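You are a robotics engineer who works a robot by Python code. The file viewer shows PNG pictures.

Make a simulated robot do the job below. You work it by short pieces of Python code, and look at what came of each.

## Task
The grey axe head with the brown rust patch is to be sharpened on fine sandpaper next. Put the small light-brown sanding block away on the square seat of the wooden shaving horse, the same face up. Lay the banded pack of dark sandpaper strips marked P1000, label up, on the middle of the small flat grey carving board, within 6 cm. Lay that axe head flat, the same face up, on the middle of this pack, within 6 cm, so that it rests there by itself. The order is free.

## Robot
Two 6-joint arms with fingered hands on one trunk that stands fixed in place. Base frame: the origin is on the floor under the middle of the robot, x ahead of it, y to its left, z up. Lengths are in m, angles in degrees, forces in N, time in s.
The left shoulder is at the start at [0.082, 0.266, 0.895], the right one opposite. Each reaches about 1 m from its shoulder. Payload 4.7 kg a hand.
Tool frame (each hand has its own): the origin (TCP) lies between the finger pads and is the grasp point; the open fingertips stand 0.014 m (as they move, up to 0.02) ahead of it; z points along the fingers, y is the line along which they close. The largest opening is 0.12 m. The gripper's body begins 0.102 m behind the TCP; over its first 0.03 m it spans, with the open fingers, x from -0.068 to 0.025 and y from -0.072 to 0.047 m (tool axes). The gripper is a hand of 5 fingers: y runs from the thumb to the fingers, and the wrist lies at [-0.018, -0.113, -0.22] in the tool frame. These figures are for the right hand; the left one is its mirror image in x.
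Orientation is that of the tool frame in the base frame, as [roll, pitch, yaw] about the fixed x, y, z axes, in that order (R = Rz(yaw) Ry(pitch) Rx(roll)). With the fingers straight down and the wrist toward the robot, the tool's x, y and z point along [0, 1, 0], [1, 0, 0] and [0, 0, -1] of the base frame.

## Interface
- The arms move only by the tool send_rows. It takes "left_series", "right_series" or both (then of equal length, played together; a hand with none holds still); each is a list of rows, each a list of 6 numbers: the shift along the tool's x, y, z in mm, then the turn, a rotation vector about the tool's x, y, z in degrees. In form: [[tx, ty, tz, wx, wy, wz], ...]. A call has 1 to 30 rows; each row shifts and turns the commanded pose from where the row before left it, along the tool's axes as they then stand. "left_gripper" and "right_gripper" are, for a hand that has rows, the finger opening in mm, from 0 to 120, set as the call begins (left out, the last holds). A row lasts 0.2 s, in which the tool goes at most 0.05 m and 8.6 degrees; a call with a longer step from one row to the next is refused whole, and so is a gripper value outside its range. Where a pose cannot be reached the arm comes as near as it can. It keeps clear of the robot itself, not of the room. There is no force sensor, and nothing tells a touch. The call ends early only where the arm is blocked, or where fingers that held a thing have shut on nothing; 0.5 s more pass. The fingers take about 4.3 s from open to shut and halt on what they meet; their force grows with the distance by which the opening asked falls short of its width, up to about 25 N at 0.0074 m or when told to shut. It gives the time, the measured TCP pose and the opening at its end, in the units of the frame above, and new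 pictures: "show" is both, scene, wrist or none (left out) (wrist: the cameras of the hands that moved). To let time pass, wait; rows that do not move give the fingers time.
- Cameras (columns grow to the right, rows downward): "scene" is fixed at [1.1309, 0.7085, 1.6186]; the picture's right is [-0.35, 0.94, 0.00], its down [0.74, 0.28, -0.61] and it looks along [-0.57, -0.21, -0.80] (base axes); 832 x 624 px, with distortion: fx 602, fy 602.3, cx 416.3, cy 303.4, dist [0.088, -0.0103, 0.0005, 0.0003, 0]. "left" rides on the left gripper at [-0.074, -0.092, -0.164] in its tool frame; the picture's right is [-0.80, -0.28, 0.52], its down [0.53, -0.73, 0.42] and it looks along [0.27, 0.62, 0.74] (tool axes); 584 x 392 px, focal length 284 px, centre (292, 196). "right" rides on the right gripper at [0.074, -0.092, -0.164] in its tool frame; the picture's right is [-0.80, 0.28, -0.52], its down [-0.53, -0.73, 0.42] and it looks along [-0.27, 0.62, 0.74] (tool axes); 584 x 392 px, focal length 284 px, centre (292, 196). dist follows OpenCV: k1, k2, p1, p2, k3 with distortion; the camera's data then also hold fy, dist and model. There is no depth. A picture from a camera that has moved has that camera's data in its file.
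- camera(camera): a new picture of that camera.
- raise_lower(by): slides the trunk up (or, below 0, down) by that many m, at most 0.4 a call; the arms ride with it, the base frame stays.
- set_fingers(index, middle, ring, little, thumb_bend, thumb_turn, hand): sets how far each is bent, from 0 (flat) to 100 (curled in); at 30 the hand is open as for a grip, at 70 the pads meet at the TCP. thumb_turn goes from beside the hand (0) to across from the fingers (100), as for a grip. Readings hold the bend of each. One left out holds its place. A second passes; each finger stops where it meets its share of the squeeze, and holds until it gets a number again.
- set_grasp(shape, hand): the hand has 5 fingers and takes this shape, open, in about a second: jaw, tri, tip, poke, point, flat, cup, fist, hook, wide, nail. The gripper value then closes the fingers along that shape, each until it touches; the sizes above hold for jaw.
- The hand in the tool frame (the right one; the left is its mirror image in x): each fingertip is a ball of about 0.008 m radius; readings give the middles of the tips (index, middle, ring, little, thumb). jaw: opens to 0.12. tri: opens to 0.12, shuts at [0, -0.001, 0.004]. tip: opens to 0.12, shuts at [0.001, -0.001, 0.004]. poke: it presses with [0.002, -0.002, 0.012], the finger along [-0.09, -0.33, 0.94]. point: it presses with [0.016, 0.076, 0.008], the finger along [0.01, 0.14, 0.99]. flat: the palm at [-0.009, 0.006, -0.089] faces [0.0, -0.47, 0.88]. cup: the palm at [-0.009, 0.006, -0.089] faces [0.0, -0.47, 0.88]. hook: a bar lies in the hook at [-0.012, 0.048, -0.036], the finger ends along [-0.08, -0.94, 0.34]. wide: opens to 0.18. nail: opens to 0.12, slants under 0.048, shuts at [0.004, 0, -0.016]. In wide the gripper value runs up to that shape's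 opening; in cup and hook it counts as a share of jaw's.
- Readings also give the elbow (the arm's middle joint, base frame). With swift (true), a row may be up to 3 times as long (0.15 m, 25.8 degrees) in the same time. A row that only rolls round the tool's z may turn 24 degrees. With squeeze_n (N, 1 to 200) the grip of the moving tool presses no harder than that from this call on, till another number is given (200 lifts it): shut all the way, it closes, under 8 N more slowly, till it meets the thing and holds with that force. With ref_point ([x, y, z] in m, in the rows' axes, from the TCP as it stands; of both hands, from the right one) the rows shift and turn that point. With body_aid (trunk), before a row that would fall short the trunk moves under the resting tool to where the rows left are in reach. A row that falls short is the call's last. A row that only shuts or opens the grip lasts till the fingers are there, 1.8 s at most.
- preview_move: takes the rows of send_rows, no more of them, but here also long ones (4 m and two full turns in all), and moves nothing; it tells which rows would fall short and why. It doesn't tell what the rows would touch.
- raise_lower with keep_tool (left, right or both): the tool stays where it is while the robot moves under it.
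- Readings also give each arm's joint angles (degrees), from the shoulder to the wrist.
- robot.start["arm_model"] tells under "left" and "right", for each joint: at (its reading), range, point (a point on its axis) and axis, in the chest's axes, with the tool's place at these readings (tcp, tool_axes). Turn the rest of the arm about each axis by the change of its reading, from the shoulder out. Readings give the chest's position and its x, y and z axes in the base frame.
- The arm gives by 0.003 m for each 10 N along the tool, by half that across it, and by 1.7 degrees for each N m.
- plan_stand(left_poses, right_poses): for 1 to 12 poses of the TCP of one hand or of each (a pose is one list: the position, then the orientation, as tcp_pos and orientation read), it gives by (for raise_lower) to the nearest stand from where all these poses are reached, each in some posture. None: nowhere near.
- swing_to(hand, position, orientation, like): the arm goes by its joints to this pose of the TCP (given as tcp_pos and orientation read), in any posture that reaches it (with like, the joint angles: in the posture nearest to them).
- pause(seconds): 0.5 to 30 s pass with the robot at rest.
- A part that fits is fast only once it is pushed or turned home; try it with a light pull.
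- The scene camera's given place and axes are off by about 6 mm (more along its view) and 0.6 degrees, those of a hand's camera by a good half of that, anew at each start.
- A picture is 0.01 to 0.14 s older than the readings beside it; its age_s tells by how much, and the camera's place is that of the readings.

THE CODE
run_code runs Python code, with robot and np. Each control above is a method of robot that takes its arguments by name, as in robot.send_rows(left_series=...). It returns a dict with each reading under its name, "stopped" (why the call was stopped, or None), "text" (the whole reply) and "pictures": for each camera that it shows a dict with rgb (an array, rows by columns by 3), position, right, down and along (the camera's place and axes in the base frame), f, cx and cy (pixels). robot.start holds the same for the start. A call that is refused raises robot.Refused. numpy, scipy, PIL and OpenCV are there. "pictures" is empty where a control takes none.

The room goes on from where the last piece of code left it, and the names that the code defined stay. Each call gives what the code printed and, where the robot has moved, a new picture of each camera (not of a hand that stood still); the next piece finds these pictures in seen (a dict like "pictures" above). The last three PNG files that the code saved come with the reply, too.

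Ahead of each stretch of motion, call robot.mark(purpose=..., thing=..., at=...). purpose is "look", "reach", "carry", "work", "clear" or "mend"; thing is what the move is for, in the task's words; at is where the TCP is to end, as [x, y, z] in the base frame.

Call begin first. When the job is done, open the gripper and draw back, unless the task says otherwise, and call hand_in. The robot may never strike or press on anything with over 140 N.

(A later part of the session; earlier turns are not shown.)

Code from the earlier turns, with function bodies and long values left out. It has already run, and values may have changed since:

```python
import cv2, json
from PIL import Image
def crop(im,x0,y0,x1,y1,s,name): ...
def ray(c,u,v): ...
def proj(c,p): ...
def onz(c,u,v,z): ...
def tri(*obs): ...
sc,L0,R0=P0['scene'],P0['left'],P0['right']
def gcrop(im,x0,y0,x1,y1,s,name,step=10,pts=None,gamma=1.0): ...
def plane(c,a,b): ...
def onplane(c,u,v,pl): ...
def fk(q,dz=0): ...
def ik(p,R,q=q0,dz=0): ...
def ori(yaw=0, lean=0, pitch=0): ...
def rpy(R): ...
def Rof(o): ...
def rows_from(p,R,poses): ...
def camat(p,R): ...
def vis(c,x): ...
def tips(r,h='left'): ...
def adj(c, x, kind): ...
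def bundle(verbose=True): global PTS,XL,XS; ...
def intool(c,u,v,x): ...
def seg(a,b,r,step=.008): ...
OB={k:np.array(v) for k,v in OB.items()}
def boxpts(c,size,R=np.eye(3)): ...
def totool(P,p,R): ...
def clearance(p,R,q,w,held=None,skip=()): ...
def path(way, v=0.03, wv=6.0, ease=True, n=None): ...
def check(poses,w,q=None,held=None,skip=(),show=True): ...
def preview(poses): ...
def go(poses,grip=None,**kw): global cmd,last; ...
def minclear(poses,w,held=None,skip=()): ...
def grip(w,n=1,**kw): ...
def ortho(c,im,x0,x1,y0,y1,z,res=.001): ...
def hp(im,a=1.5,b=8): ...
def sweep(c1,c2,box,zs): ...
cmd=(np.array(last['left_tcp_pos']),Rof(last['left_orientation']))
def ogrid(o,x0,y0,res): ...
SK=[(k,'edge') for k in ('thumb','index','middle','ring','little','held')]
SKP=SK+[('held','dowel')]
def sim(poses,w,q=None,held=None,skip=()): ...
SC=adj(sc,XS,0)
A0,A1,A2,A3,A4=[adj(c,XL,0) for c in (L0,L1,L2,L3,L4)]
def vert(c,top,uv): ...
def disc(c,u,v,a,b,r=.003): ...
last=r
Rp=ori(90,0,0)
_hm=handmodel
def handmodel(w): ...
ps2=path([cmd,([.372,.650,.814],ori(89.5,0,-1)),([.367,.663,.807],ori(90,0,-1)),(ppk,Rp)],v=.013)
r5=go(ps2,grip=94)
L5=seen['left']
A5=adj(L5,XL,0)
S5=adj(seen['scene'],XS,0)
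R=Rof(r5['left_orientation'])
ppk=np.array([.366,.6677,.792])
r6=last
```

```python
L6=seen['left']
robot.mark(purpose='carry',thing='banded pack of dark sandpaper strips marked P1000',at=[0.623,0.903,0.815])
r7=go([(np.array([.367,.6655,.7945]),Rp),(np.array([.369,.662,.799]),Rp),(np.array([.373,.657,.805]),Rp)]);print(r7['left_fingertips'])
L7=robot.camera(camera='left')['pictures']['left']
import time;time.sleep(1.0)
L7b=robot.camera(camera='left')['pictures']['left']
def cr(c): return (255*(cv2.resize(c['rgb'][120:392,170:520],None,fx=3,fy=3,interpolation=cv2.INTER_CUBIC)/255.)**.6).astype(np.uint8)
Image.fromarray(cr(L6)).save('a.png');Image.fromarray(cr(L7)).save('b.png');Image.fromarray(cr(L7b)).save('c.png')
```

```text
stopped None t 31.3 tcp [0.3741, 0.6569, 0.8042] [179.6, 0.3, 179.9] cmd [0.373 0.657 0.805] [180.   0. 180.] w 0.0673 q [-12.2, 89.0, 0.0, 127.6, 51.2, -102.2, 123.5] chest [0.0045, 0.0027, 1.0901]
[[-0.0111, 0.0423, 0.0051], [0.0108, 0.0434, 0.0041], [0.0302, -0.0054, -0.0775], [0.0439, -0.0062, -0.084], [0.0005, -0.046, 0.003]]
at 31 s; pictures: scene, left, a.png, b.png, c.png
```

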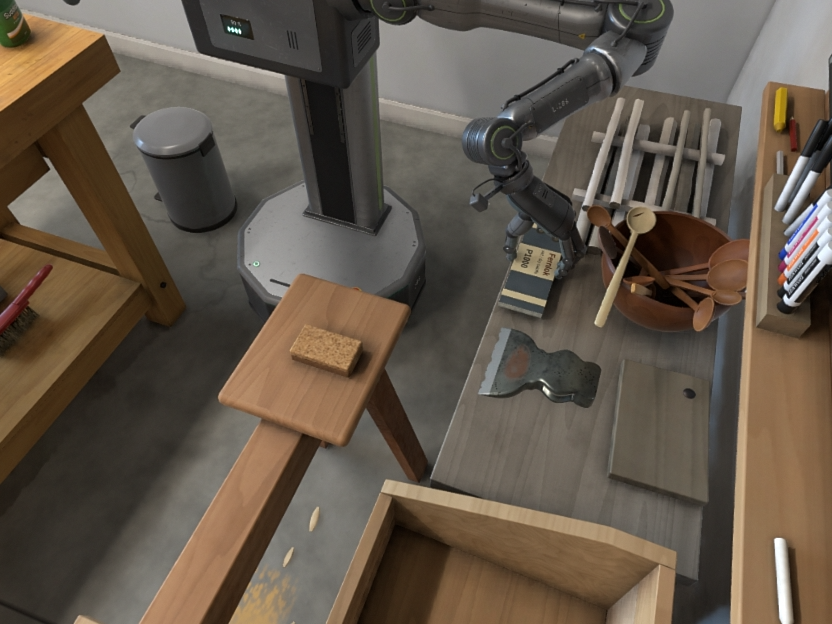

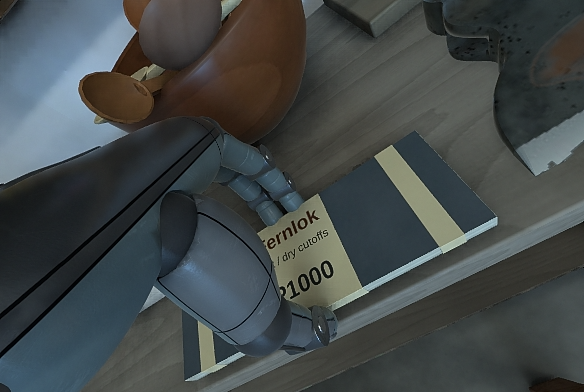

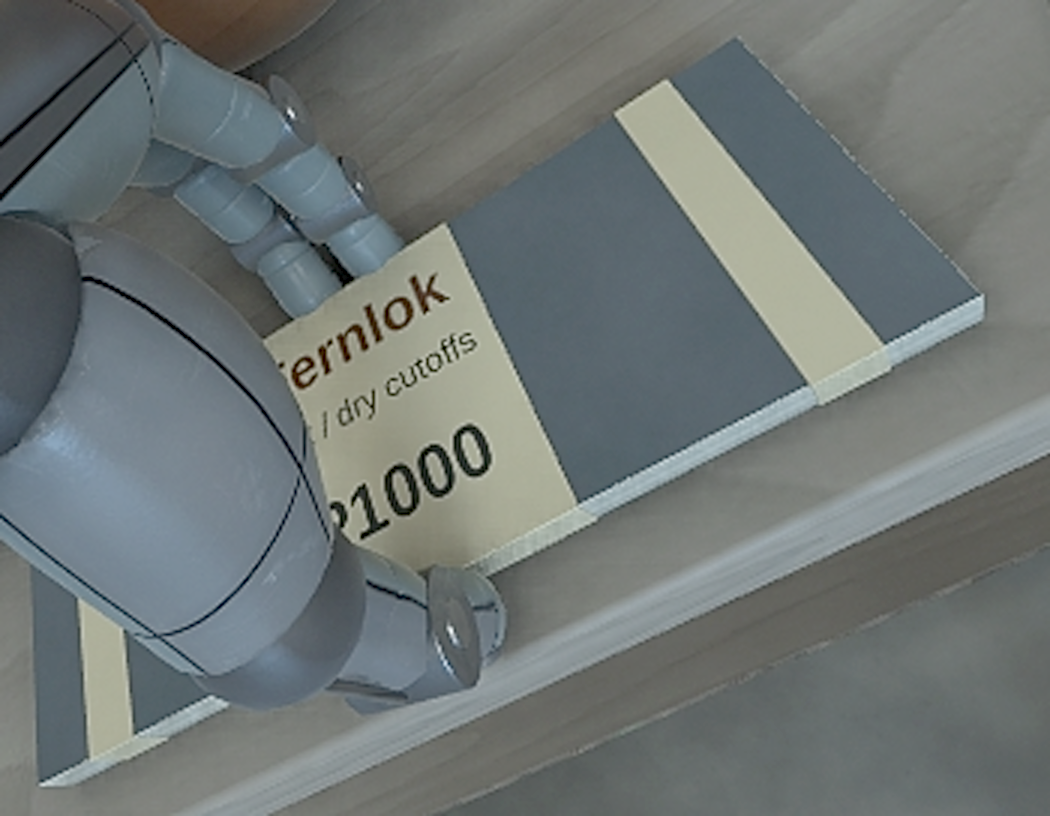

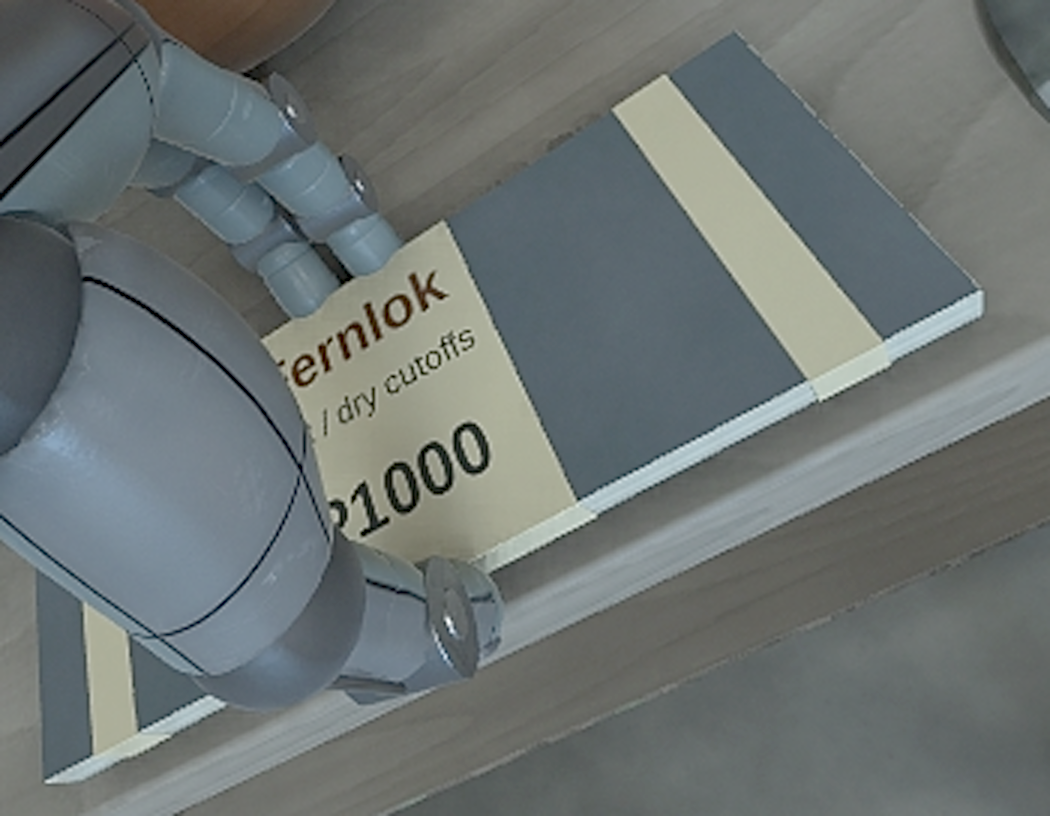

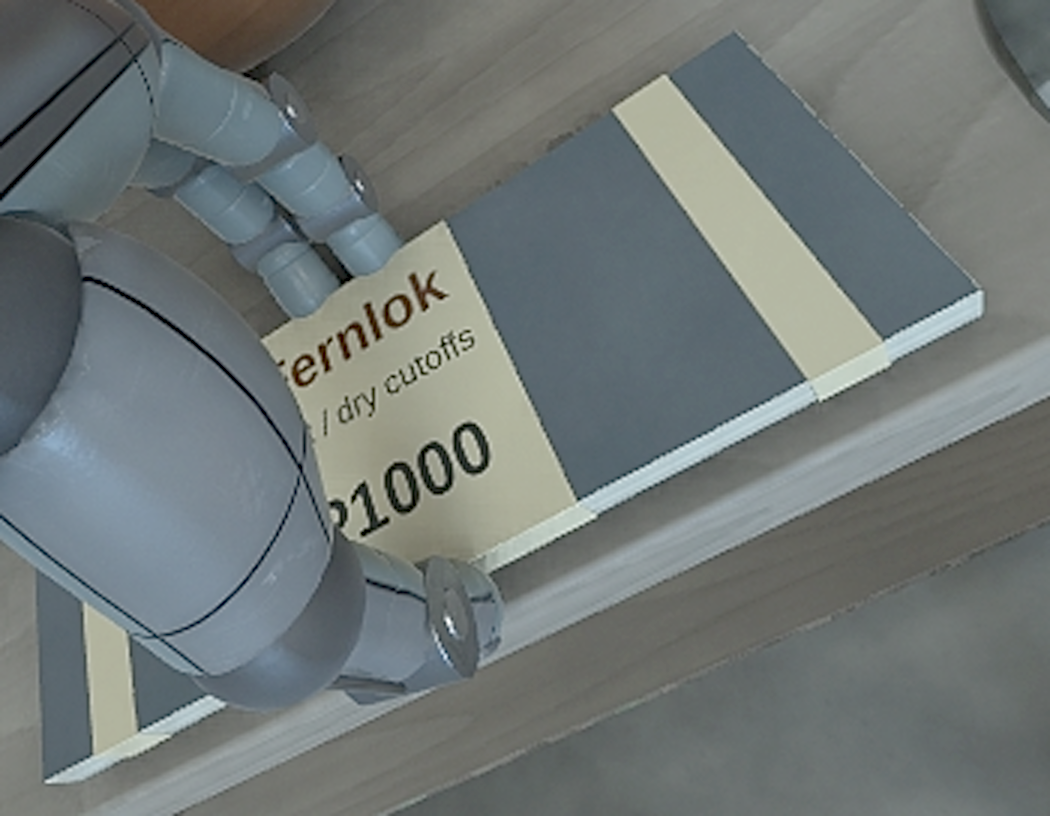

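```python
AXP=[(.636,.137,.783),(.653,.133,.789),(.678,.118,.796),(.70,.078,.803),(.72,.058,.81),(.73,.062,.812),(.752,.083,.816),(.777,.063,.817),(.79,.068,.818),(.806,.06,.818)]
axe=[]
for s in (-1,0,1):
    for a,b in zip(AXP[:-1],AXP[1:]): axe+=seg([.59+s*a[1]/2,a[0],a[2]],[.59+s*b[1]/2,b[0],b[2]],0)
axe+=seg([.522,.636,.782],[.659,.636,.782],0)
OB['axe']=np.array(axe)
heldp=totool(boxpts([.366,.6675,.787],[.228,.077,.013]),np.array([.369,.6688,.794]),Rp)
pput=np.array([.627,.905,.8145]);Rput=ori(92.8)
way3=[cmd,([.405,.648,.832],ori(86,-2)),([.47,.646,.848],ori(80,-4)),([.57,.654,.853],ori(75,-4)),([.648,.70,.853],ori(77,-2)),([.675,.78,.852],ori(84,0)),([.660,.868,.846],ori(91)),(pput+[.003,-.002,.014],Rput)]
ps3=path(way3,v=.03);q=check(ps3,.077,held=heldp,skip=SKP);preview(ps3+[(pput,Rput)])
check([(pput,Rput)],.1,q,held=heldp)
SKA=SK+[(k,'axe') for k in ('thumb','index','middle','held')]
qa=np.array([8,69,0,96,43,-66,3.])
for le in (10,15,20,25,30):
    print('lean',le)
    check([(np.array([.5895,.723,.7985]),ori(0,le))],.085,qa,skip=SKA)
    for yaw in (45,60,75,90):
        print('    yaw',yaw,end=' ');check([(np.array([.622,.902,.845]),ori(yaw,le))],.06,qa,skip=SKA)
```

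```text
[0.38  0.654 0.813] [ -12.   91.  128.   53. -101.  124.]  [(0.02, 'palm', 'small'), (0.024, 'ring', 'small')]
[0.395 0.649 0.826] [  -9.   91.  128.   53. -102.  122.]  [(0.017, 'palm', 'small'), (0.018, 'little', 'small')]
[0.42  0.647 0.838] [  -4.   87.  126.   52. -104.  116.]  [(0.013, 'little', 'small'), (0.017, 'palm', 'small')]
[0.448 0.646 0.845] [   2.   82.  123.   49. -108.  109.]  [(0.027, 'little', 'small'), (0.03, 'palm', 'small')]
[0.477 0.646 0.849] [   8.   77.  120.   45. -110.  102.]  [(0.042, 'held', 'axe'), (0.046, 'little', 'dark')]
[0.507 0.647 0.851] [  13.   72.  116.   40. -113.   95.]  [(0.041, 'held', 'axe'), (0.043, 'index', 'axe')]
[0.536 0.65  0.852] [  18.   67.  111.   35. -114.   88.]  [(0.03, 'elbow', 'rack'), (0.037, 'index', 'axe')]
[0.564 0.653 0.853] [  22.   64.  107.   31. -113.   82.]  [(0.024, 'elbow', 'rack'), (0.034, 'middle', 'axe')]
[0.592 0.66  0.853] [  26.   60.  101.   26. -113.   77.]  [(0.027, 'elbow', 'rack'), (0.03, 'held', 'axe')]
[0.62  0.675 0.853] [  30.   57.   94.   21. -112.   72.]  [(0.024, 'held', 'axe'), (0.029, 'middle', 'axe')]
[0.643 0.693 0.853] [  34.   56.   86.   18. -109.   68.]  [(0.02, 'held', 'axe'), (0.027, 'middle', 'axe')]
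[0.657 0.715 0.853] [  37.   55.   79.   15. -106.   66.]  [(0.02, 'held', 'axe'), (0.032, 'middle', 'axe')]
[0.668 0.743 0.853] [  40.   55.   71.   13. -103.   64.]  [(0.019, 'held', 'axe'), (0.041, 'elbow', 'small')]
[0.675 0.773 0.852] [ 44.  55.  62.  10. -99.  62.]  [(0.02, 'held', 'axe'), (0.046, 'elbow', 'small')]
[0.674 0.802 0.851] [ 46.  55.  55.   9. -96.  61.]  [(0.02, 'held', 'axe'), (0.042, 'thumb', 'axe')]
[0.67  0.832 0.85 ] [ 49.  56.  47.   8. -91.  60.]  [(0.018, 'held', 'axe'), (0.044, 'thumb', 'axe')]
[0.663 0.859 0.847] [ 52.  57.  39.   6. -87.  59.]  [(0.021, 'held', 'axe'), (0.041, 'thumb', 'axe')]
[0.652 0.883 0.841] [ 53.  58.  32.   6. -83.  59.]  [(0.035, 'held', 'axe'), (0.039, 'thumb', 'axe')]
[0.638 0.897 0.833] [ 52.  59.  32.   7. -81.  59.]  [(0.034, 'palm', 'spb1'), (0.037, 'forearm', 'stick')]
[0.63  0.903 0.828] [ 51.  59.  32.   8. -81.  59.]  [(0.027, 'palm', 'spb1'), (0.028, 'forearm', 'stick')]
every row is in reach
left fingertips at the last pose, as now bent (base frame): [[0.637, 0.948, 0.81], [0.615, 0.947, 0.811], [0.598, 0.898, 0.893], [0.584, 0.897, 0.899], [0.63, 0.859, 0.811]]
[0.627 0.905 0.814] [ 50.  59.  31.   8. -80.  59.]  [(0.018, 'forearm', 'stick'), (0.024, 'palm', 'spb1')]
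lean 10
[0.59  0.723 0.798] [ 10.  73.  88.  64. -62.  -1.]  [(0.013, 'palm', 'lying'), (0.019, 'forearm', 'small')]
    yaw 45 [0.622 0.902 0.845] [ 38.  67.  48.  33. -72.  15.]  [(0.016, 'wring', 'stick'), (0.021, 'palm', 'tray')]
    yaw 60 [0.622 0.902 0.845] [ 43.  64.  45.  21. -78.  28.]  [(0.024, 'wring', 'stick'), (0.025, 'palm', 'tray')]
    yaw 75 [0.622 0.902 0.845] [ 50.  61.  36.  10. -81.  39.]  [(0.029, 'palm', 'tray'), (0.037, 'forearm', 'stick')]
    yaw 90 [0.622 0.902 0.845] [ 65.  57.  10.  -6. -74.  50.] ERR 0.010 [(0.032, 'palm', 'tray'), (0.042, 'palm', 'spb1')]
lean 15
[0.59  0.723 0.798] [ 10.  73.  91.  57. -64.   1.]  [(0.018, 'forearm', 'small'), (0.022, 'palm', 'lying')]
    yaw 45 [0.622 0.902 0.845] [ 39.  65.  49.  27. -74.  14.]  [(0.016, 'wring', 'stick'), (0.024, 'palm', 'tray')]
    yaw 60 [0.622 0.902 0.845] [ 45.  62.  42.  15. -79.  25.]  [(0.026, 'palm', 'tray'), (0.031, 'forearm', 'stick')]
    yaw 75 [0.622 0.902 0.845] [ 55.  59.  28.   3. -80.  36.]  [(0.028, 'palm', 'tray'), (0.047, 'forearm', 'stick')]
    yaw 90 [0.622 0.902 0.845] [ 66.  56.  10.  -9. -75.  49.] ERR 0.064 [(0.03, 'palm', 'tray'), (0.047, 'little', 'spb1')]
lean 20
[0.59  0.723 0.798] [ 10.  71.  94.  50. -65.   3.]  [(0.018, 'forearm', 'small'), (0.026, 'ring', 'axe')]
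    yaw 45 [0.622 0.902 0.845] [ 40.  63.  49.  21. -76.  13.]  [(0.02, 'wring', 'stick'), (0.026, 'elbow', 'small')]
    yaw 60 [0.622 0.902 0.845] [ 48.  60.  40.   9. -80.  23.]  [(0.028, 'palm', 'tray'), (0.038, 'forearm', 'stick')]
    yaw 75 [0.622 0.902 0.845] [ 65.  56.  10.  -8. -72.  34.]  [(0.028, 'palm', 'tray'), (0.049, 'little', 'tray')]
    yaw 90 [0.622 0.902 0.845] [ 66.  56.  10. -12. -75.  48.] ERR 0.118 [(0.029, 'palm', 'tray'), (0.05, 'little', 'tray')]
lean 25
[0.59  0.723 0.798] [ 10.  70.  97.  43. -67.   4.]  [(0.021, 'forearm', 'small'), (0.028, 'elbow', 'rack')]
    yaw 45 [0.622 0.902 0.845] [ 41.  62.  49.  15. -77.  11.]  [(0.027, 'elbow', 'small'), (0.027, 'wring', 'stick')]
    yaw 60 [0.622 0.902 0.845] [ 50.  58.  36.   2. -79.  21.]  [(0.03, 'palm', 'tray'), (0.047, 'forearm', 'stick')]
    yaw 75 [0.622 0.902 0.845] [ 65.  55.  10. -12. -72.  33.] ERR 0.040 [(0.03, 'palm', 'tray'), (0.048, 'little', 'tray')]
    yaw 90 [0.622 0.902 0.845] [ 66.  55.  10. -15. -75.  46.] ERR 0.171 [(0.029, 'palm', 'tray'), (0.049, 'little', 'tray')]
lean 30
[0.59  0.723 0.798] [ 10.  68.  99.  37. -70.   4.]  [(0.019, 'elbow', 'rack'), (0.025, 'forearm', 'small')]
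    yaw 45 [0.622 0.902 0.845] [ 42.  60.  49.   9. -78.  10.]  [(0.03, 'elbow', 'small'), (0.035, 'palm', 'tray')]
    yaw 60 [0.622 0.902 0.845] [ 53.  56.  32.  -4. -79.  19.]  [(0.033, 'palm', 'tray'), (0.048, 'little', 'tray')]
    yaw 75 [0.622 0.902 0.845] [ 65.  54.  10. -16. -72.  33.] ERR 0.080 [(0.031, 'palm', 'tray'), (0.048, 'little', 'tray')]
    yaw 90 [0.622 0.902 0.845] [ 66.  54.  10. -18. -76.  45.] ERR 0.223 [(0.03, 'palm', 'tray'), (0.048, 'little', 'tray')]
at 31 s; pictures: scene
```

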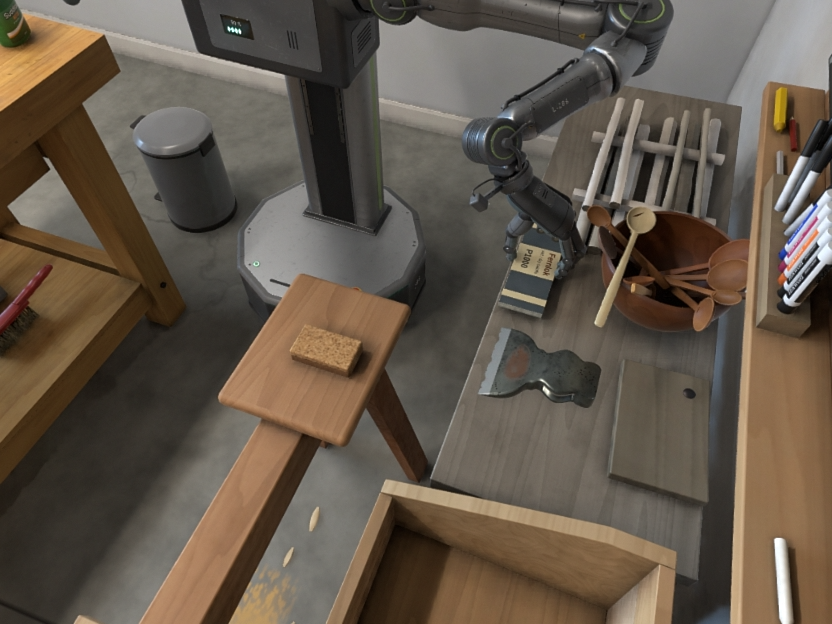

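```python
pput=np.array([.631,.902,.8145])
way3=[cmd,([.405,.644,.830],ori(86,-2)),([.47,.642,.848],ori(80,-4)),([.57,.654,.855],ori(75,-4)),([.648,.70,.856],ori(77,-2)),([.675,.78,.855],ori(84,0)),([.660,.868,.848],ori(91)),(pput+[.002,-.001,.012],Rput)]
ps3=path(way3,v=.03);sim(ps3,.077,held=heldp,skip=SKP);t=preview(ps3+[(pput,Rput)])
if 'fall short' not in t:
    r8=go(ps3);print(r8['left_fingertips'])
```

```text
n 20 err 0.000 j6 -114 [(0.018, 'little', 'small'), (0.021, 'held', 'axe'), (0.021, 'palm', 'small'), (0.022, 'ring', 'small'), (0.025, 'elbow', 'rack')]
every row is in reach
left fingertips at the last pose, as now bent (base frame): [[0.641, 0.945, 0.81], [0.619, 0.944, 0.811], [0.602, 0.895, 0.893], [0.588, 0.894, 0.899], [0.634, 0.856, 0.811]]
stopped None t 36.5 tcp [0.6335, 0.9011, 0.828] [179.9, 0.2, -177.2] cmd [0.633  0.901  0.8265] [-180.     0.  -177.2] w 0.0673 q [50.8, 59.3, 0.0, 32.7, 7.6, -81.2, 59.5] chest [0.0045, 0.0054, 1.0909]
[[-0.0111, 0.0423, 0.0051], [0.0108, 0.0434, 0.0041], [0.0302, -0.0054, -0.0775], [0.0439, -0.0062, -0.084], [0.0005, -0.046, 0.003]]
at 37 s; pictures: scene, left
```

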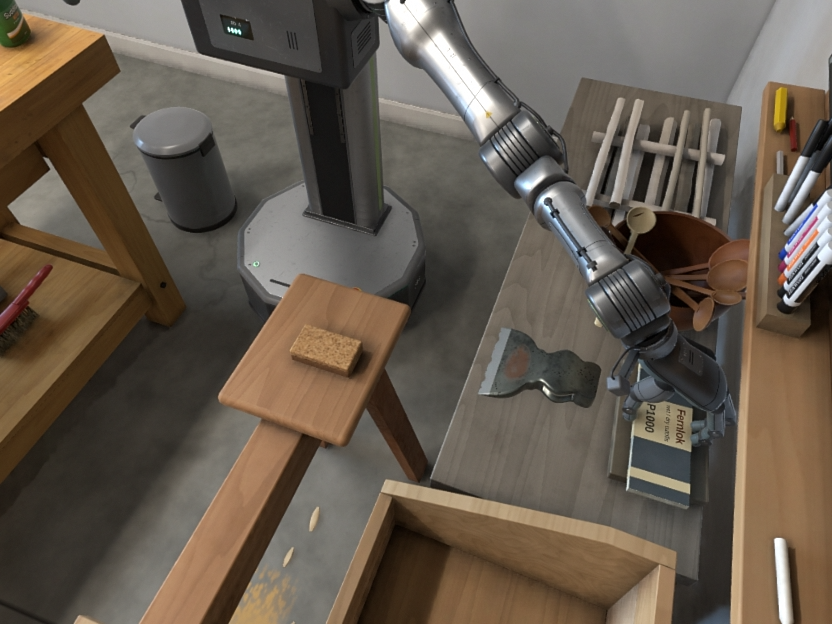

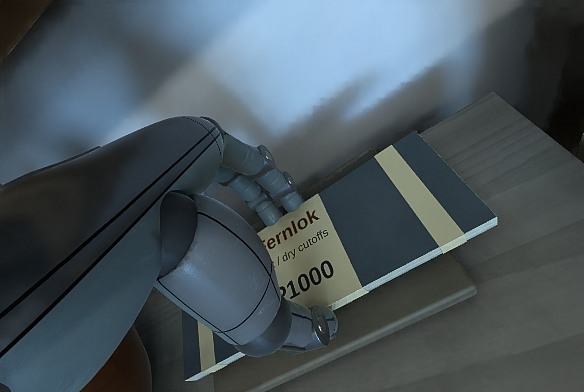

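```python
pput=np.array([.630,.903,.8135])
go([(pput+[.002,-.001,.007],Rput),(pput+[.0005,0,.002],Rput),(pput,Rput)])
robot.mark(purpose='clear',thing='banded pack of dark sandpaper strips marked P1000',at=[0.64,0.895,0.85])
r9=grip(96)
LE=17
Ra=ori(0,LE);pa=np.array([.5895,.7225,.7985])
way4=[cmd,([.635,.901,.845],Rput),([.655,.865,.860],ori(88,1)),([.675,.785,.866],ori(68,6)),([.655,.725,.866],ori(36,13)),([.612,.706,.856],ori(10,LE)),(pa-Ra[:,2]*.040,Ra)]
ps4=path(way4,v=.03,wv=7);q=check(ps4,.096,skip=SK);preview(ps4+[(pa,Ra)]);check(path([ps4[-1],(pa,Ra)],v=.02),.09,q,skip=SK)
```

```text
stopped None t 37.7 tcp [0.63, 0.9026, 0.8132] [-180.0, 0.2, -177.3] cmd [0.63   0.903  0.8135] [-180.     0.  -177.2] w 0.0673 q [49.6, 59.0, 0.0, 32.5, 8.1, -80.1, 60.0] chest [0.0046, 0.0053, 1.0909]
stopped None t 39.6 tcp [0.6299, 0.9028, 0.8135] [-180.0, 0.2, -177.3] cmd [0.63   0.903  0.8135] [-180.     0.  -177.2] w 0.0964 q [49.8, 59.0, 0.0, 32.2, 8.1, -80.0, 59.9] chest [0.0044, 0.005, 1.0909]
[[-0.0111, 0.0564, 0.005], [0.0101, 0.0561, 0.005], [0.0291, -0.0084, -0.0685], [0.0431, -0.0101, -0.0744], [0.0001, -0.0584, 0.0037]] [38.0, 38.0, 96.0, 96.0, 38.0, 99.0]
[0.631 0.903 0.826] [ 51.  59.  31.   7. -80.  59.]  [(0.027, 'forearm', 'stick'), (0.027, 'palm', 'spb1')]
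[0.635 0.901 0.844] [ 53.  60.  31.   7. -82.  58.]  [(0.033, 'palm', 'spb1'), (0.038, 'thumb', 'axe')]
[0.647 0.882 0.856] [ 52.  59.  36.   7. -85.  57.]  [(0.036, 'palm', 'tray'), (0.039, 'thumb', 'axe')]
[0.659 0.855 0.861] [ 50.  58.  43.   9. -89.  55.]  [(0.042, 'thumb', 'axe'), (0.045, 'palm', 'tray')]
[0.667 0.826 0.864] [ 48.  57.  51.  10. -92.  51.]  [(0.044, 'thumb', 'axe'), (0.047, 'elbow', 'small')]
[0.674 0.799 0.866] [ 46.  57.  57.  12. -94.  48.]  [(0.044, 'elbow', 'small'), (0.044, 'thumb', 'axe')]
[0.675 0.78  0.866] [ 44.  57.  62.  14. -95.  44.]  [(0.039, 'elbow', 'small'), (0.047, 'thumb', 'axe')]
[0.673 0.764 0.866] [ 41.  57.  68.  17. -95.  40.]  [(0.035, 'elbow', 'small'), (0.048, 'thumb', 'axe')]
[0.669 0.751 0.866] [ 39.  57.  72.  20. -95.  36.]  [(0.031, 'elbow', 'small'), (0.048, 'thumb', 'axe')]
[0.664 0.739 0.866] [ 37.  58.  76.  23. -95.  32.]  [(0.029, 'elbow', 'small'), (0.048, 'thumb', 'axe')]
[0.659 0.73  0.866] [ 35.  59.  80.  26. -94.  28.]  [(0.027, 'elbow', 'small'), (0.05, 'thumb', 'axe')]
[0.652 0.722 0.866] [ 32.  61.  83.  30. -92.  24.]  [(0.028, 'elbow', 'small'), (0.045, 'forearm', 'small')]
[0.643 0.716 0.865] [ 29.  63.  87.  34. -89.  21.]  [(0.033, 'elbow', 'small'), (0.036, 'forearm', 'small')]
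[0.632 0.71  0.862] [ 26.  66.  90.  39. -86.  18.]  [(0.032, 'forearm', 'small'), (0.041, 'elbow', 'rack')]
[0.619 0.707 0.858] [ 22.  68.  93.  44. -82.  14.]  [(0.036, 'forearm', 'small'), (0.043, 'thumb', 'axe')]
[0.606 0.707 0.852] [ 17.  72.  95.  50. -76.  10.]  [(0.036, 'thumb', 'axe'), (0.044, 'middle', 'axe')]
[0.595 0.709 0.842] [ 13.  74.  95.  54. -70.   7.]  [(0.029, 'thumb', 'axe'), (0.032, 'index', 'axe')]
[0.59  0.711 0.837] [ 11.  75.  95.  56. -67.   5.]  [(0.024, 'index', 'axe'), (0.026, 'middle', 'axe')]
every row is in reach
left fingertips at the last pose, as now bent (base frame): [[0.647, 0.714, 0.791], [0.647, 0.734, 0.797], [0.582, 0.73, 0.872], [0.58, 0.742, 0.882], [0.533, 0.724, 0.795]]
[0.59  0.712 0.832] [ 11.  75.  95.  56. -67.   4.]  [(0.019, 'index', 'axe'), (0.02, 'middle', 'axe')]
[0.59  0.715 0.824] [ 11.  74.  94.  56. -66.   4.]  [(0.013, 'index', 'axe'), (0.014, 'middle', 'axe')]
[0.59  0.719 0.811] [ 10.  73.  93.  55. -65.   3.]  [(0.01, 'index', 'axe'), (0.011, 'middle', 'axe')]
[0.59  0.721 0.803] [ 10.  72.  93.  54. -65.   2.]  [(0.009, 'index', 'axe'), (0.012, 'thumb', 'axe')]
[0.59  0.722 0.798] [ 10.  72.  92.  54. -64.   2.]  [(0.008, 'index', 'axe'), (0.01, 'thumb', 'axe')]
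at 40 s; pictures: scene, left
```

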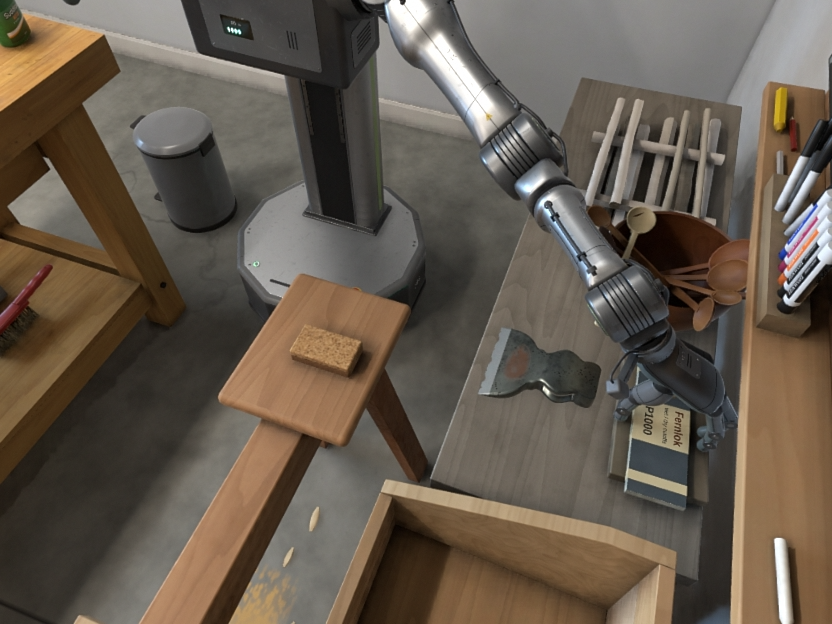

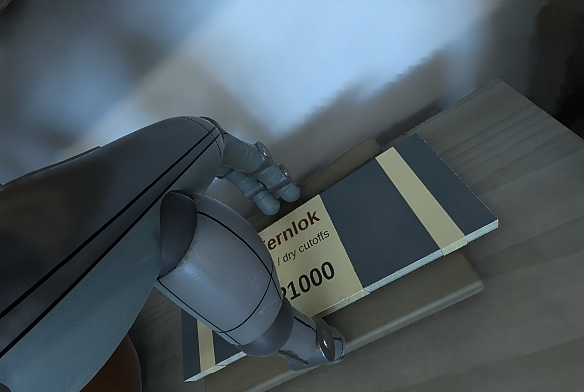

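```python
L9=seen['left']
robot.mark(purpose='reach',thing='grey axe head with the brown rust patch',at=[float(a) for a in pa])
r10=go(ps4);print(r10['left_fingertips'])
```

```text
stopped None t 43.8 tcp [0.5894, 0.7088, 0.8378] [179.7, -17.2, 90.3] cmd [0.5895 0.7108 0.8368] [180. -17.  90.] w 0.0961 q [11.2, 75.6, 0.0, 95.8, 55.9, -66.9, 5.6] chest [0.004, 0.0041, 1.0911]
[[-0.0111, 0.0564, 0.005], [0.0101, 0.0561, 0.005], [0.0289, -0.0086, -0.0662], [0.0431, -0.0101, -0.0744], [0.0004, -0.0566, 0.0041]]
at 44 s; pictures: scene, left
```

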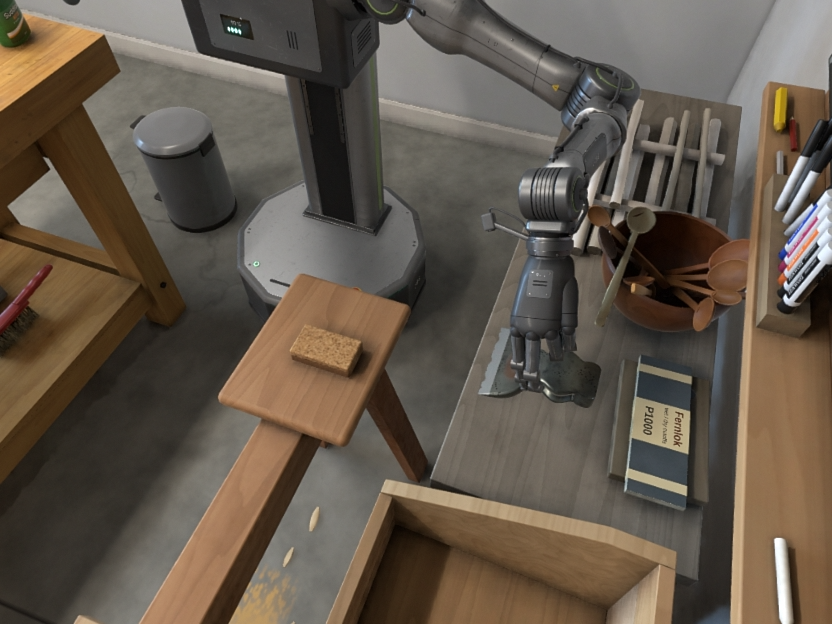

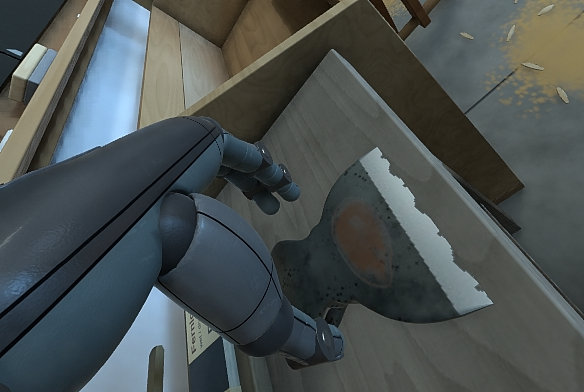

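```python
L10=seen['left'];A10=adj(L10,XL,0);S10=adj(seen['scene'],XS,0)
tg=[pa+Ra@np.array(t) for t in ([-.011,.031,.005],[.0105,.031,.005],[0,-.031,.004])];print(tg)
gcrop(L10['rgb'],250,135,500,345,5,'a.png',gamma=.5,pts=[proj(A10,p) for p in list(PTS.values())+tg])
gcrop(sc['rgb'],470,320,610,415,9,'b.png',gamma=.55,pts=[proj(SC,p) for p in tg])
for y in (.665,.68,.70,.715,.73,.745,.76,.775,.79):
    print(y,sweep(SC,A4,(.57,.61,y-.008,y+.008),np.arange(.78,.825,.0005)),sweep(A1,A4,(.575,.61,y-.008,y+.008),np.arange(.78,.825,.0005)))
print('pack on board',[onz(SC,*uv,.8137) for uv in [(640,355),(692,367.5),(687,505),(626,488.5)]])
print('poll',tri((SC,592.5,398),(A1,306.5,144.5)),'neck top -x',tri((A1,301,208),(A4,447,49)),'neck top +x',tri((SC,539,380.5),(A1,335,178)))
for n,uv,x in [('poll bottom',(587,407),.6235),('lug bottom',(560,402.5),.631),('lug top',(562,393.5),.631),('neck bottom',(536,388.5),.619),('neck top',(539,380),.619),('blade bottom',(510,396),.647),('blade top',(511,391.5),.647)]:
    print(n,onplane(SC,*uv,(np.array([x,0,0]),np.array([1.,0,0]))))
```

```text
[array([0.6205, 0.7134, 0.7905]), array([0.6205, 0.734 , 0.7968]), array([0.5585, 0.7237, 0.7947])]
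0.665 (0.7925, 0.823) (0.7925, 0.968)
0.68 (0.796, 0.856) (0.797, 0.958)
0.7 (0.803, 0.367) (0.8045, 0.768)
0.715 (0.8095, 0.78) (0.8095, 0.921)
0.73 (0.81, 0.512) (0.8085, 0.77)
0.745 (0.7915, 0.543) (0.81, 0.383)
0.76 (0.8085, 0.399) (0.78, 0.41)
0.775 (0.799, 0.355) (0.7805, 0.394)
code21:11: RuntimeWarning: invalid value encountered in scalar divide
  a=hp(ortho(c1,c1['rgb'],*box,z));b=hp(ortho(c2,c2['rgb'],*box,z));o.append((a*b).sum()/np.sqrt((a*a).sum()*(b*b).sum()))
0.79 (0.8125, 0.402) (0.8225, nan)
pack on board [array([0.5196, 0.8571, 0.8137]), array([0.5145, 0.9338, 0.8137]), array([0.7372, 0.9452, 0.8137]), array([0.7443, 0.868 , 0.8137])]
poll (array([0.6229, 0.7987, 0.8066]), [0.0054, 0.0054]) neck top -x (array([0.5605, 0.7156, 0.8092]), [0.0005, 0.0005]) neck top +x (array([0.6179, 0.7199, 0.8067]), [0.0004, 0.0004])
poll bottom [0.6235 0.8001 0.7852]
lug bottom [0.631  0.7599 0.7856]
lug top [0.631  0.7578 0.8126]
neck bottom [0.619  0.7195 0.7837]
neck top [0.619  0.7199 0.8104]
blade bottom [0.647  0.6847 0.7842]
blade top [0.647  0.6844 0.7984]
at 44 s; pictures: a.png, b.png
```

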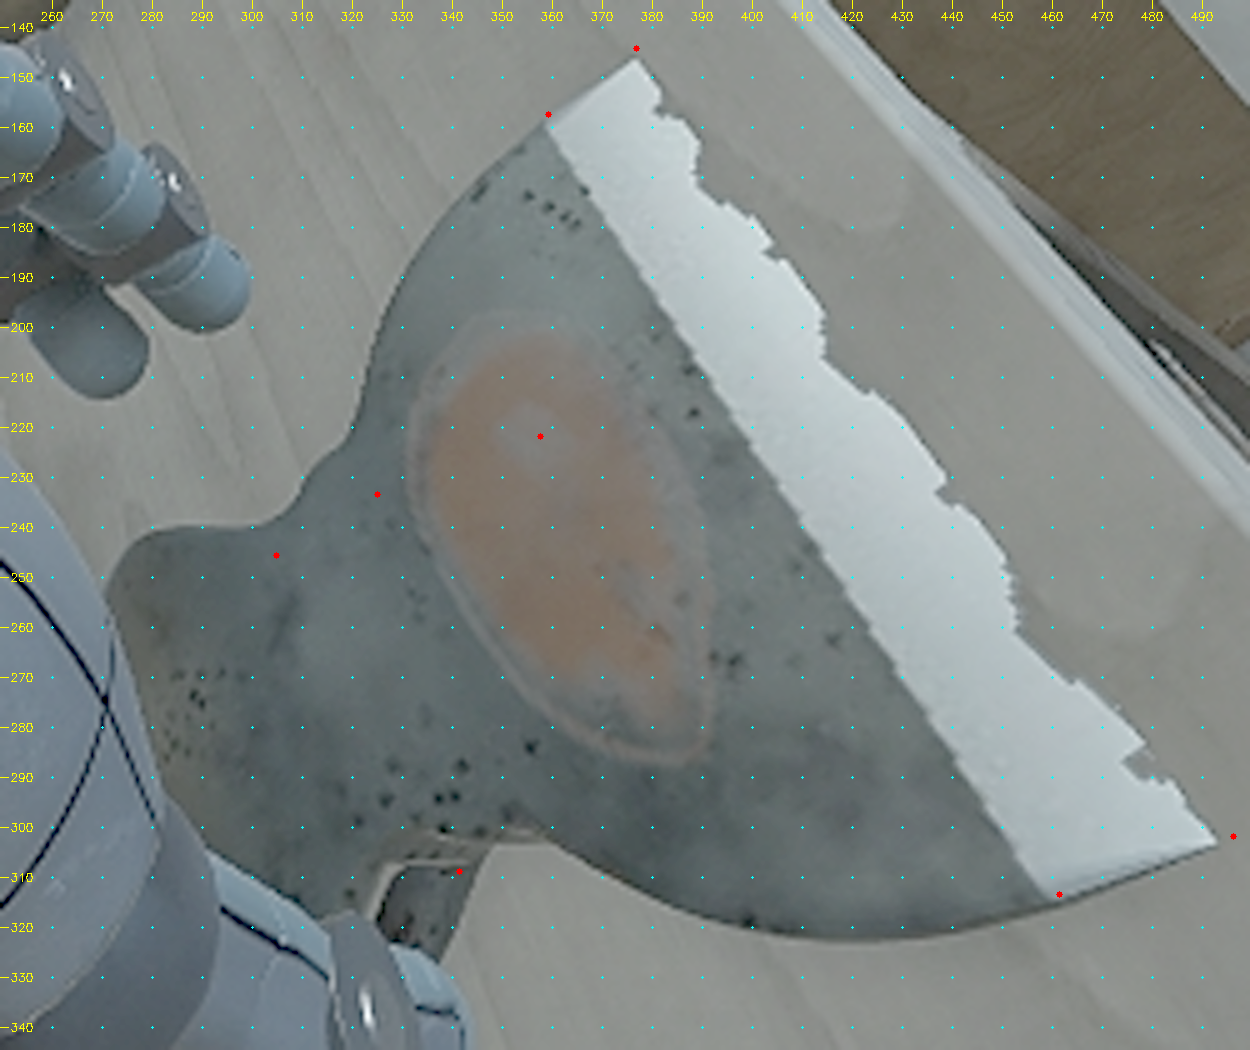

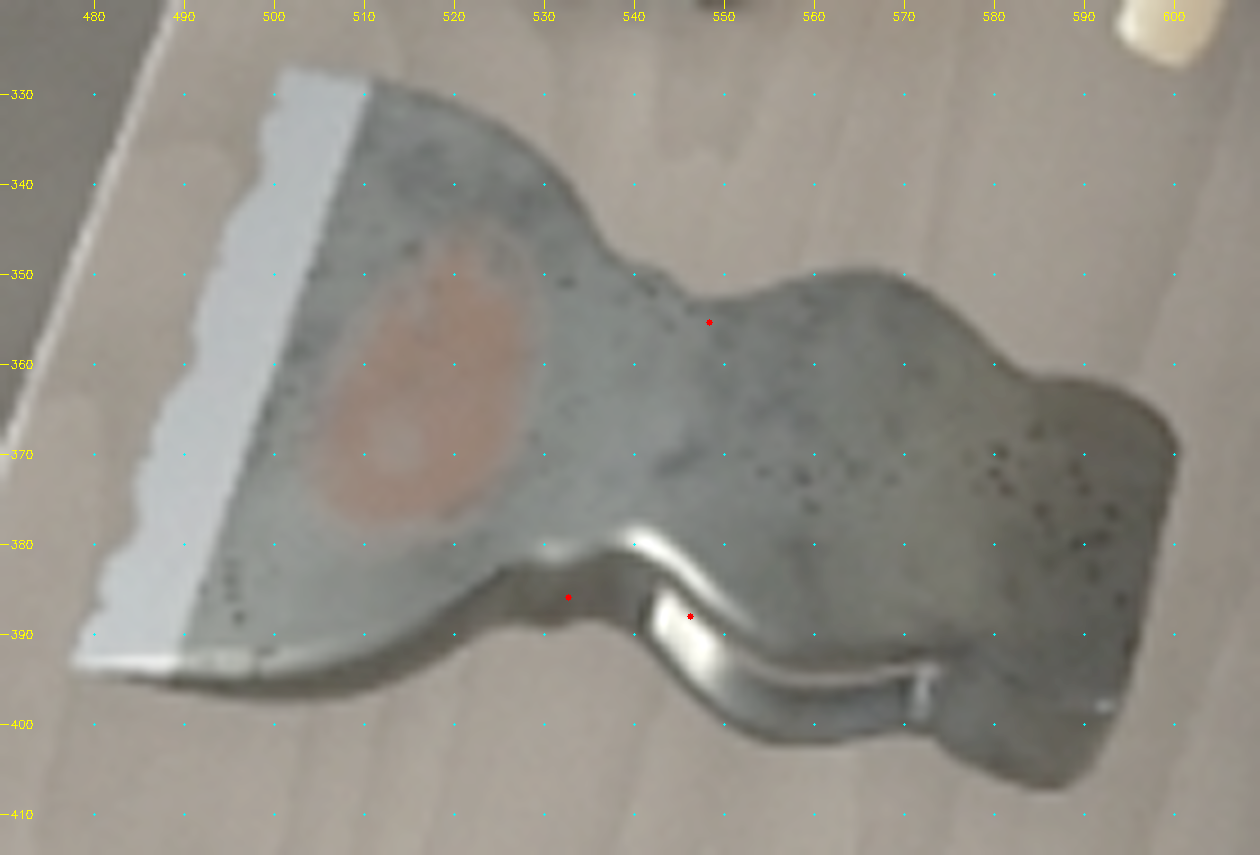

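```python
pa=np.array([.589,.7245,.7985])
pd=path([cmd,(pa,Ra)],v=.02);sim(pd,.10,skip=SKA)
go(pd)
print(last['left_fingertips'])
if abs(last['left_tcp_pos'][2]-pa[2])<.003 and not last['stopped']:
    r11=grip(0)
```

```text
n 5 err 0.000 j6 -67 [(0.018, 'forearm', 'small'), (0.025, 'palm', 'lying'), (0.025, 'ring', 'axe'), (0.028, 'little', 'lying'), (0.029, 'little', 'axe')]
stopped None t 46.1 tcp [0.5895, 0.7248, 0.798] [179.7, -17.1, 90.3] cmd [0.589  0.7245 0.7985] [180. -17.  90.] w 0.0961 q [9.9, 72.2, 0.0, 92.1, 53.9, -63.6, 2.1] chest [0.004, 0.0042, 1.0911]
[[-0.0111, 0.0564, 0.005], [0.0101, 0.0561, 0.005], [0.0289, -0.0086, -0.0662], [0.0431, -0.0101, -0.0744], [0.0004, -0.0566, 0.0041]]
stopped None t 48.5 tcp [0.5893, 0.7249, 0.7983] [179.7, -17.1, 90.0] cmd [0.589  0.7245 0.7985] [180. -17.  90.] w 0.0566 q [9.8, 72.3, 0.0, 92.2, 54.0, -63.5, 2.0] chest [0.004, 0.0042, 1.0911]
[[-0.0091, 0.0376, 0.0047], [0.01, 0.041, 0.0049], [0.0284, -0.0071, -0.0726], [0.0435, -0.008, -0.0786], [-0.0001, -0.0357, 0.0027]] [50.0, 48.0, 99.0, 100.0, 54.0, 100.0]
at 49 s; pictures: scene, left
```

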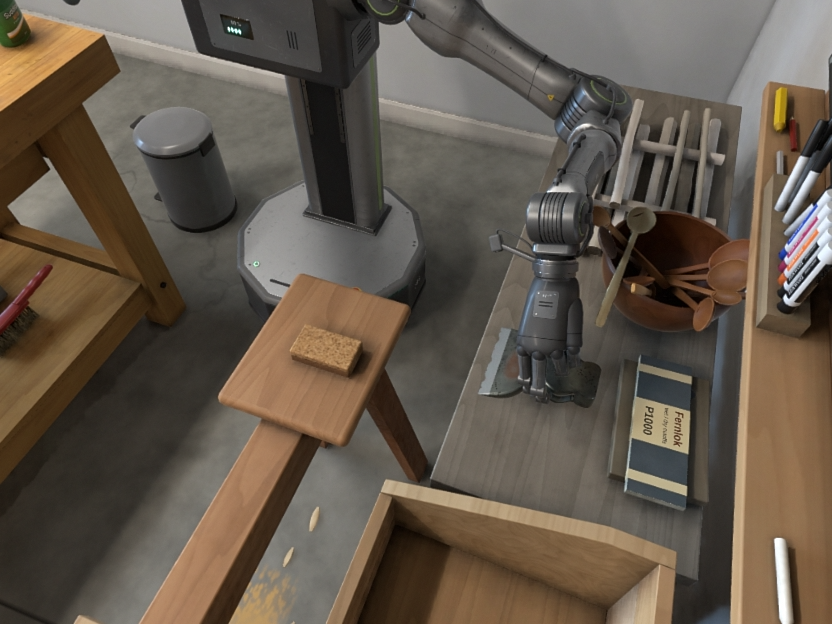

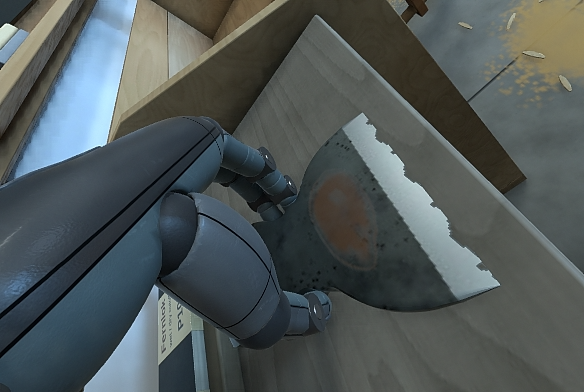

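```python
L11=robot.camera(camera='left')['pictures']['left']
robot.mark(purpose='carry',thing='grey axe head with the brown rust patch',at=[0.627,0.901,0.832])
r12=go([(pa+[0,0,.0015],Ra),(pa+[0,0,.005],Ra),(pa+[.001,0,.010],Ra),(pa+[.002,0,.016],Ra)]);print(r12['left_fingertips'])
L12=robot.camera(camera='left')['pictures']['left']
def cr(c): return (255*(cv2.resize(c['rgb'][100:360,220:520],None,fx=3.5,fy=3.5,interpolation=cv2.INTER_CUBIC)/255.)**.6).astype(np.uint8)
Image.fromarray(cr(L11)).save('a.png');Image.fromarray(cr(L12)).save('b.png')
```

```text
stopped None t 50.0 tcp [0.5933, 0.7258, 0.8115] [179.8, -17.1, 90.2] cmd [0.591  0.7245 0.8145] [180. -17.  90.] w 0.0548 q [10.6, 73.5, 0.0, 92.5, 55.1, -64.5, 2.5] chest [0.0052, 0.0056, 1.0908]
[[-0.0091, 0.0376, 0.0047], [0.0106, 0.0392, 0.004], [0.0298, -0.0053, -0.0773], [0.0444, -0.0069, -0.084], [-0.0023, -0.0357, 0.004]]
at 50 s; pictures: scene, left, a.png, b.png
```

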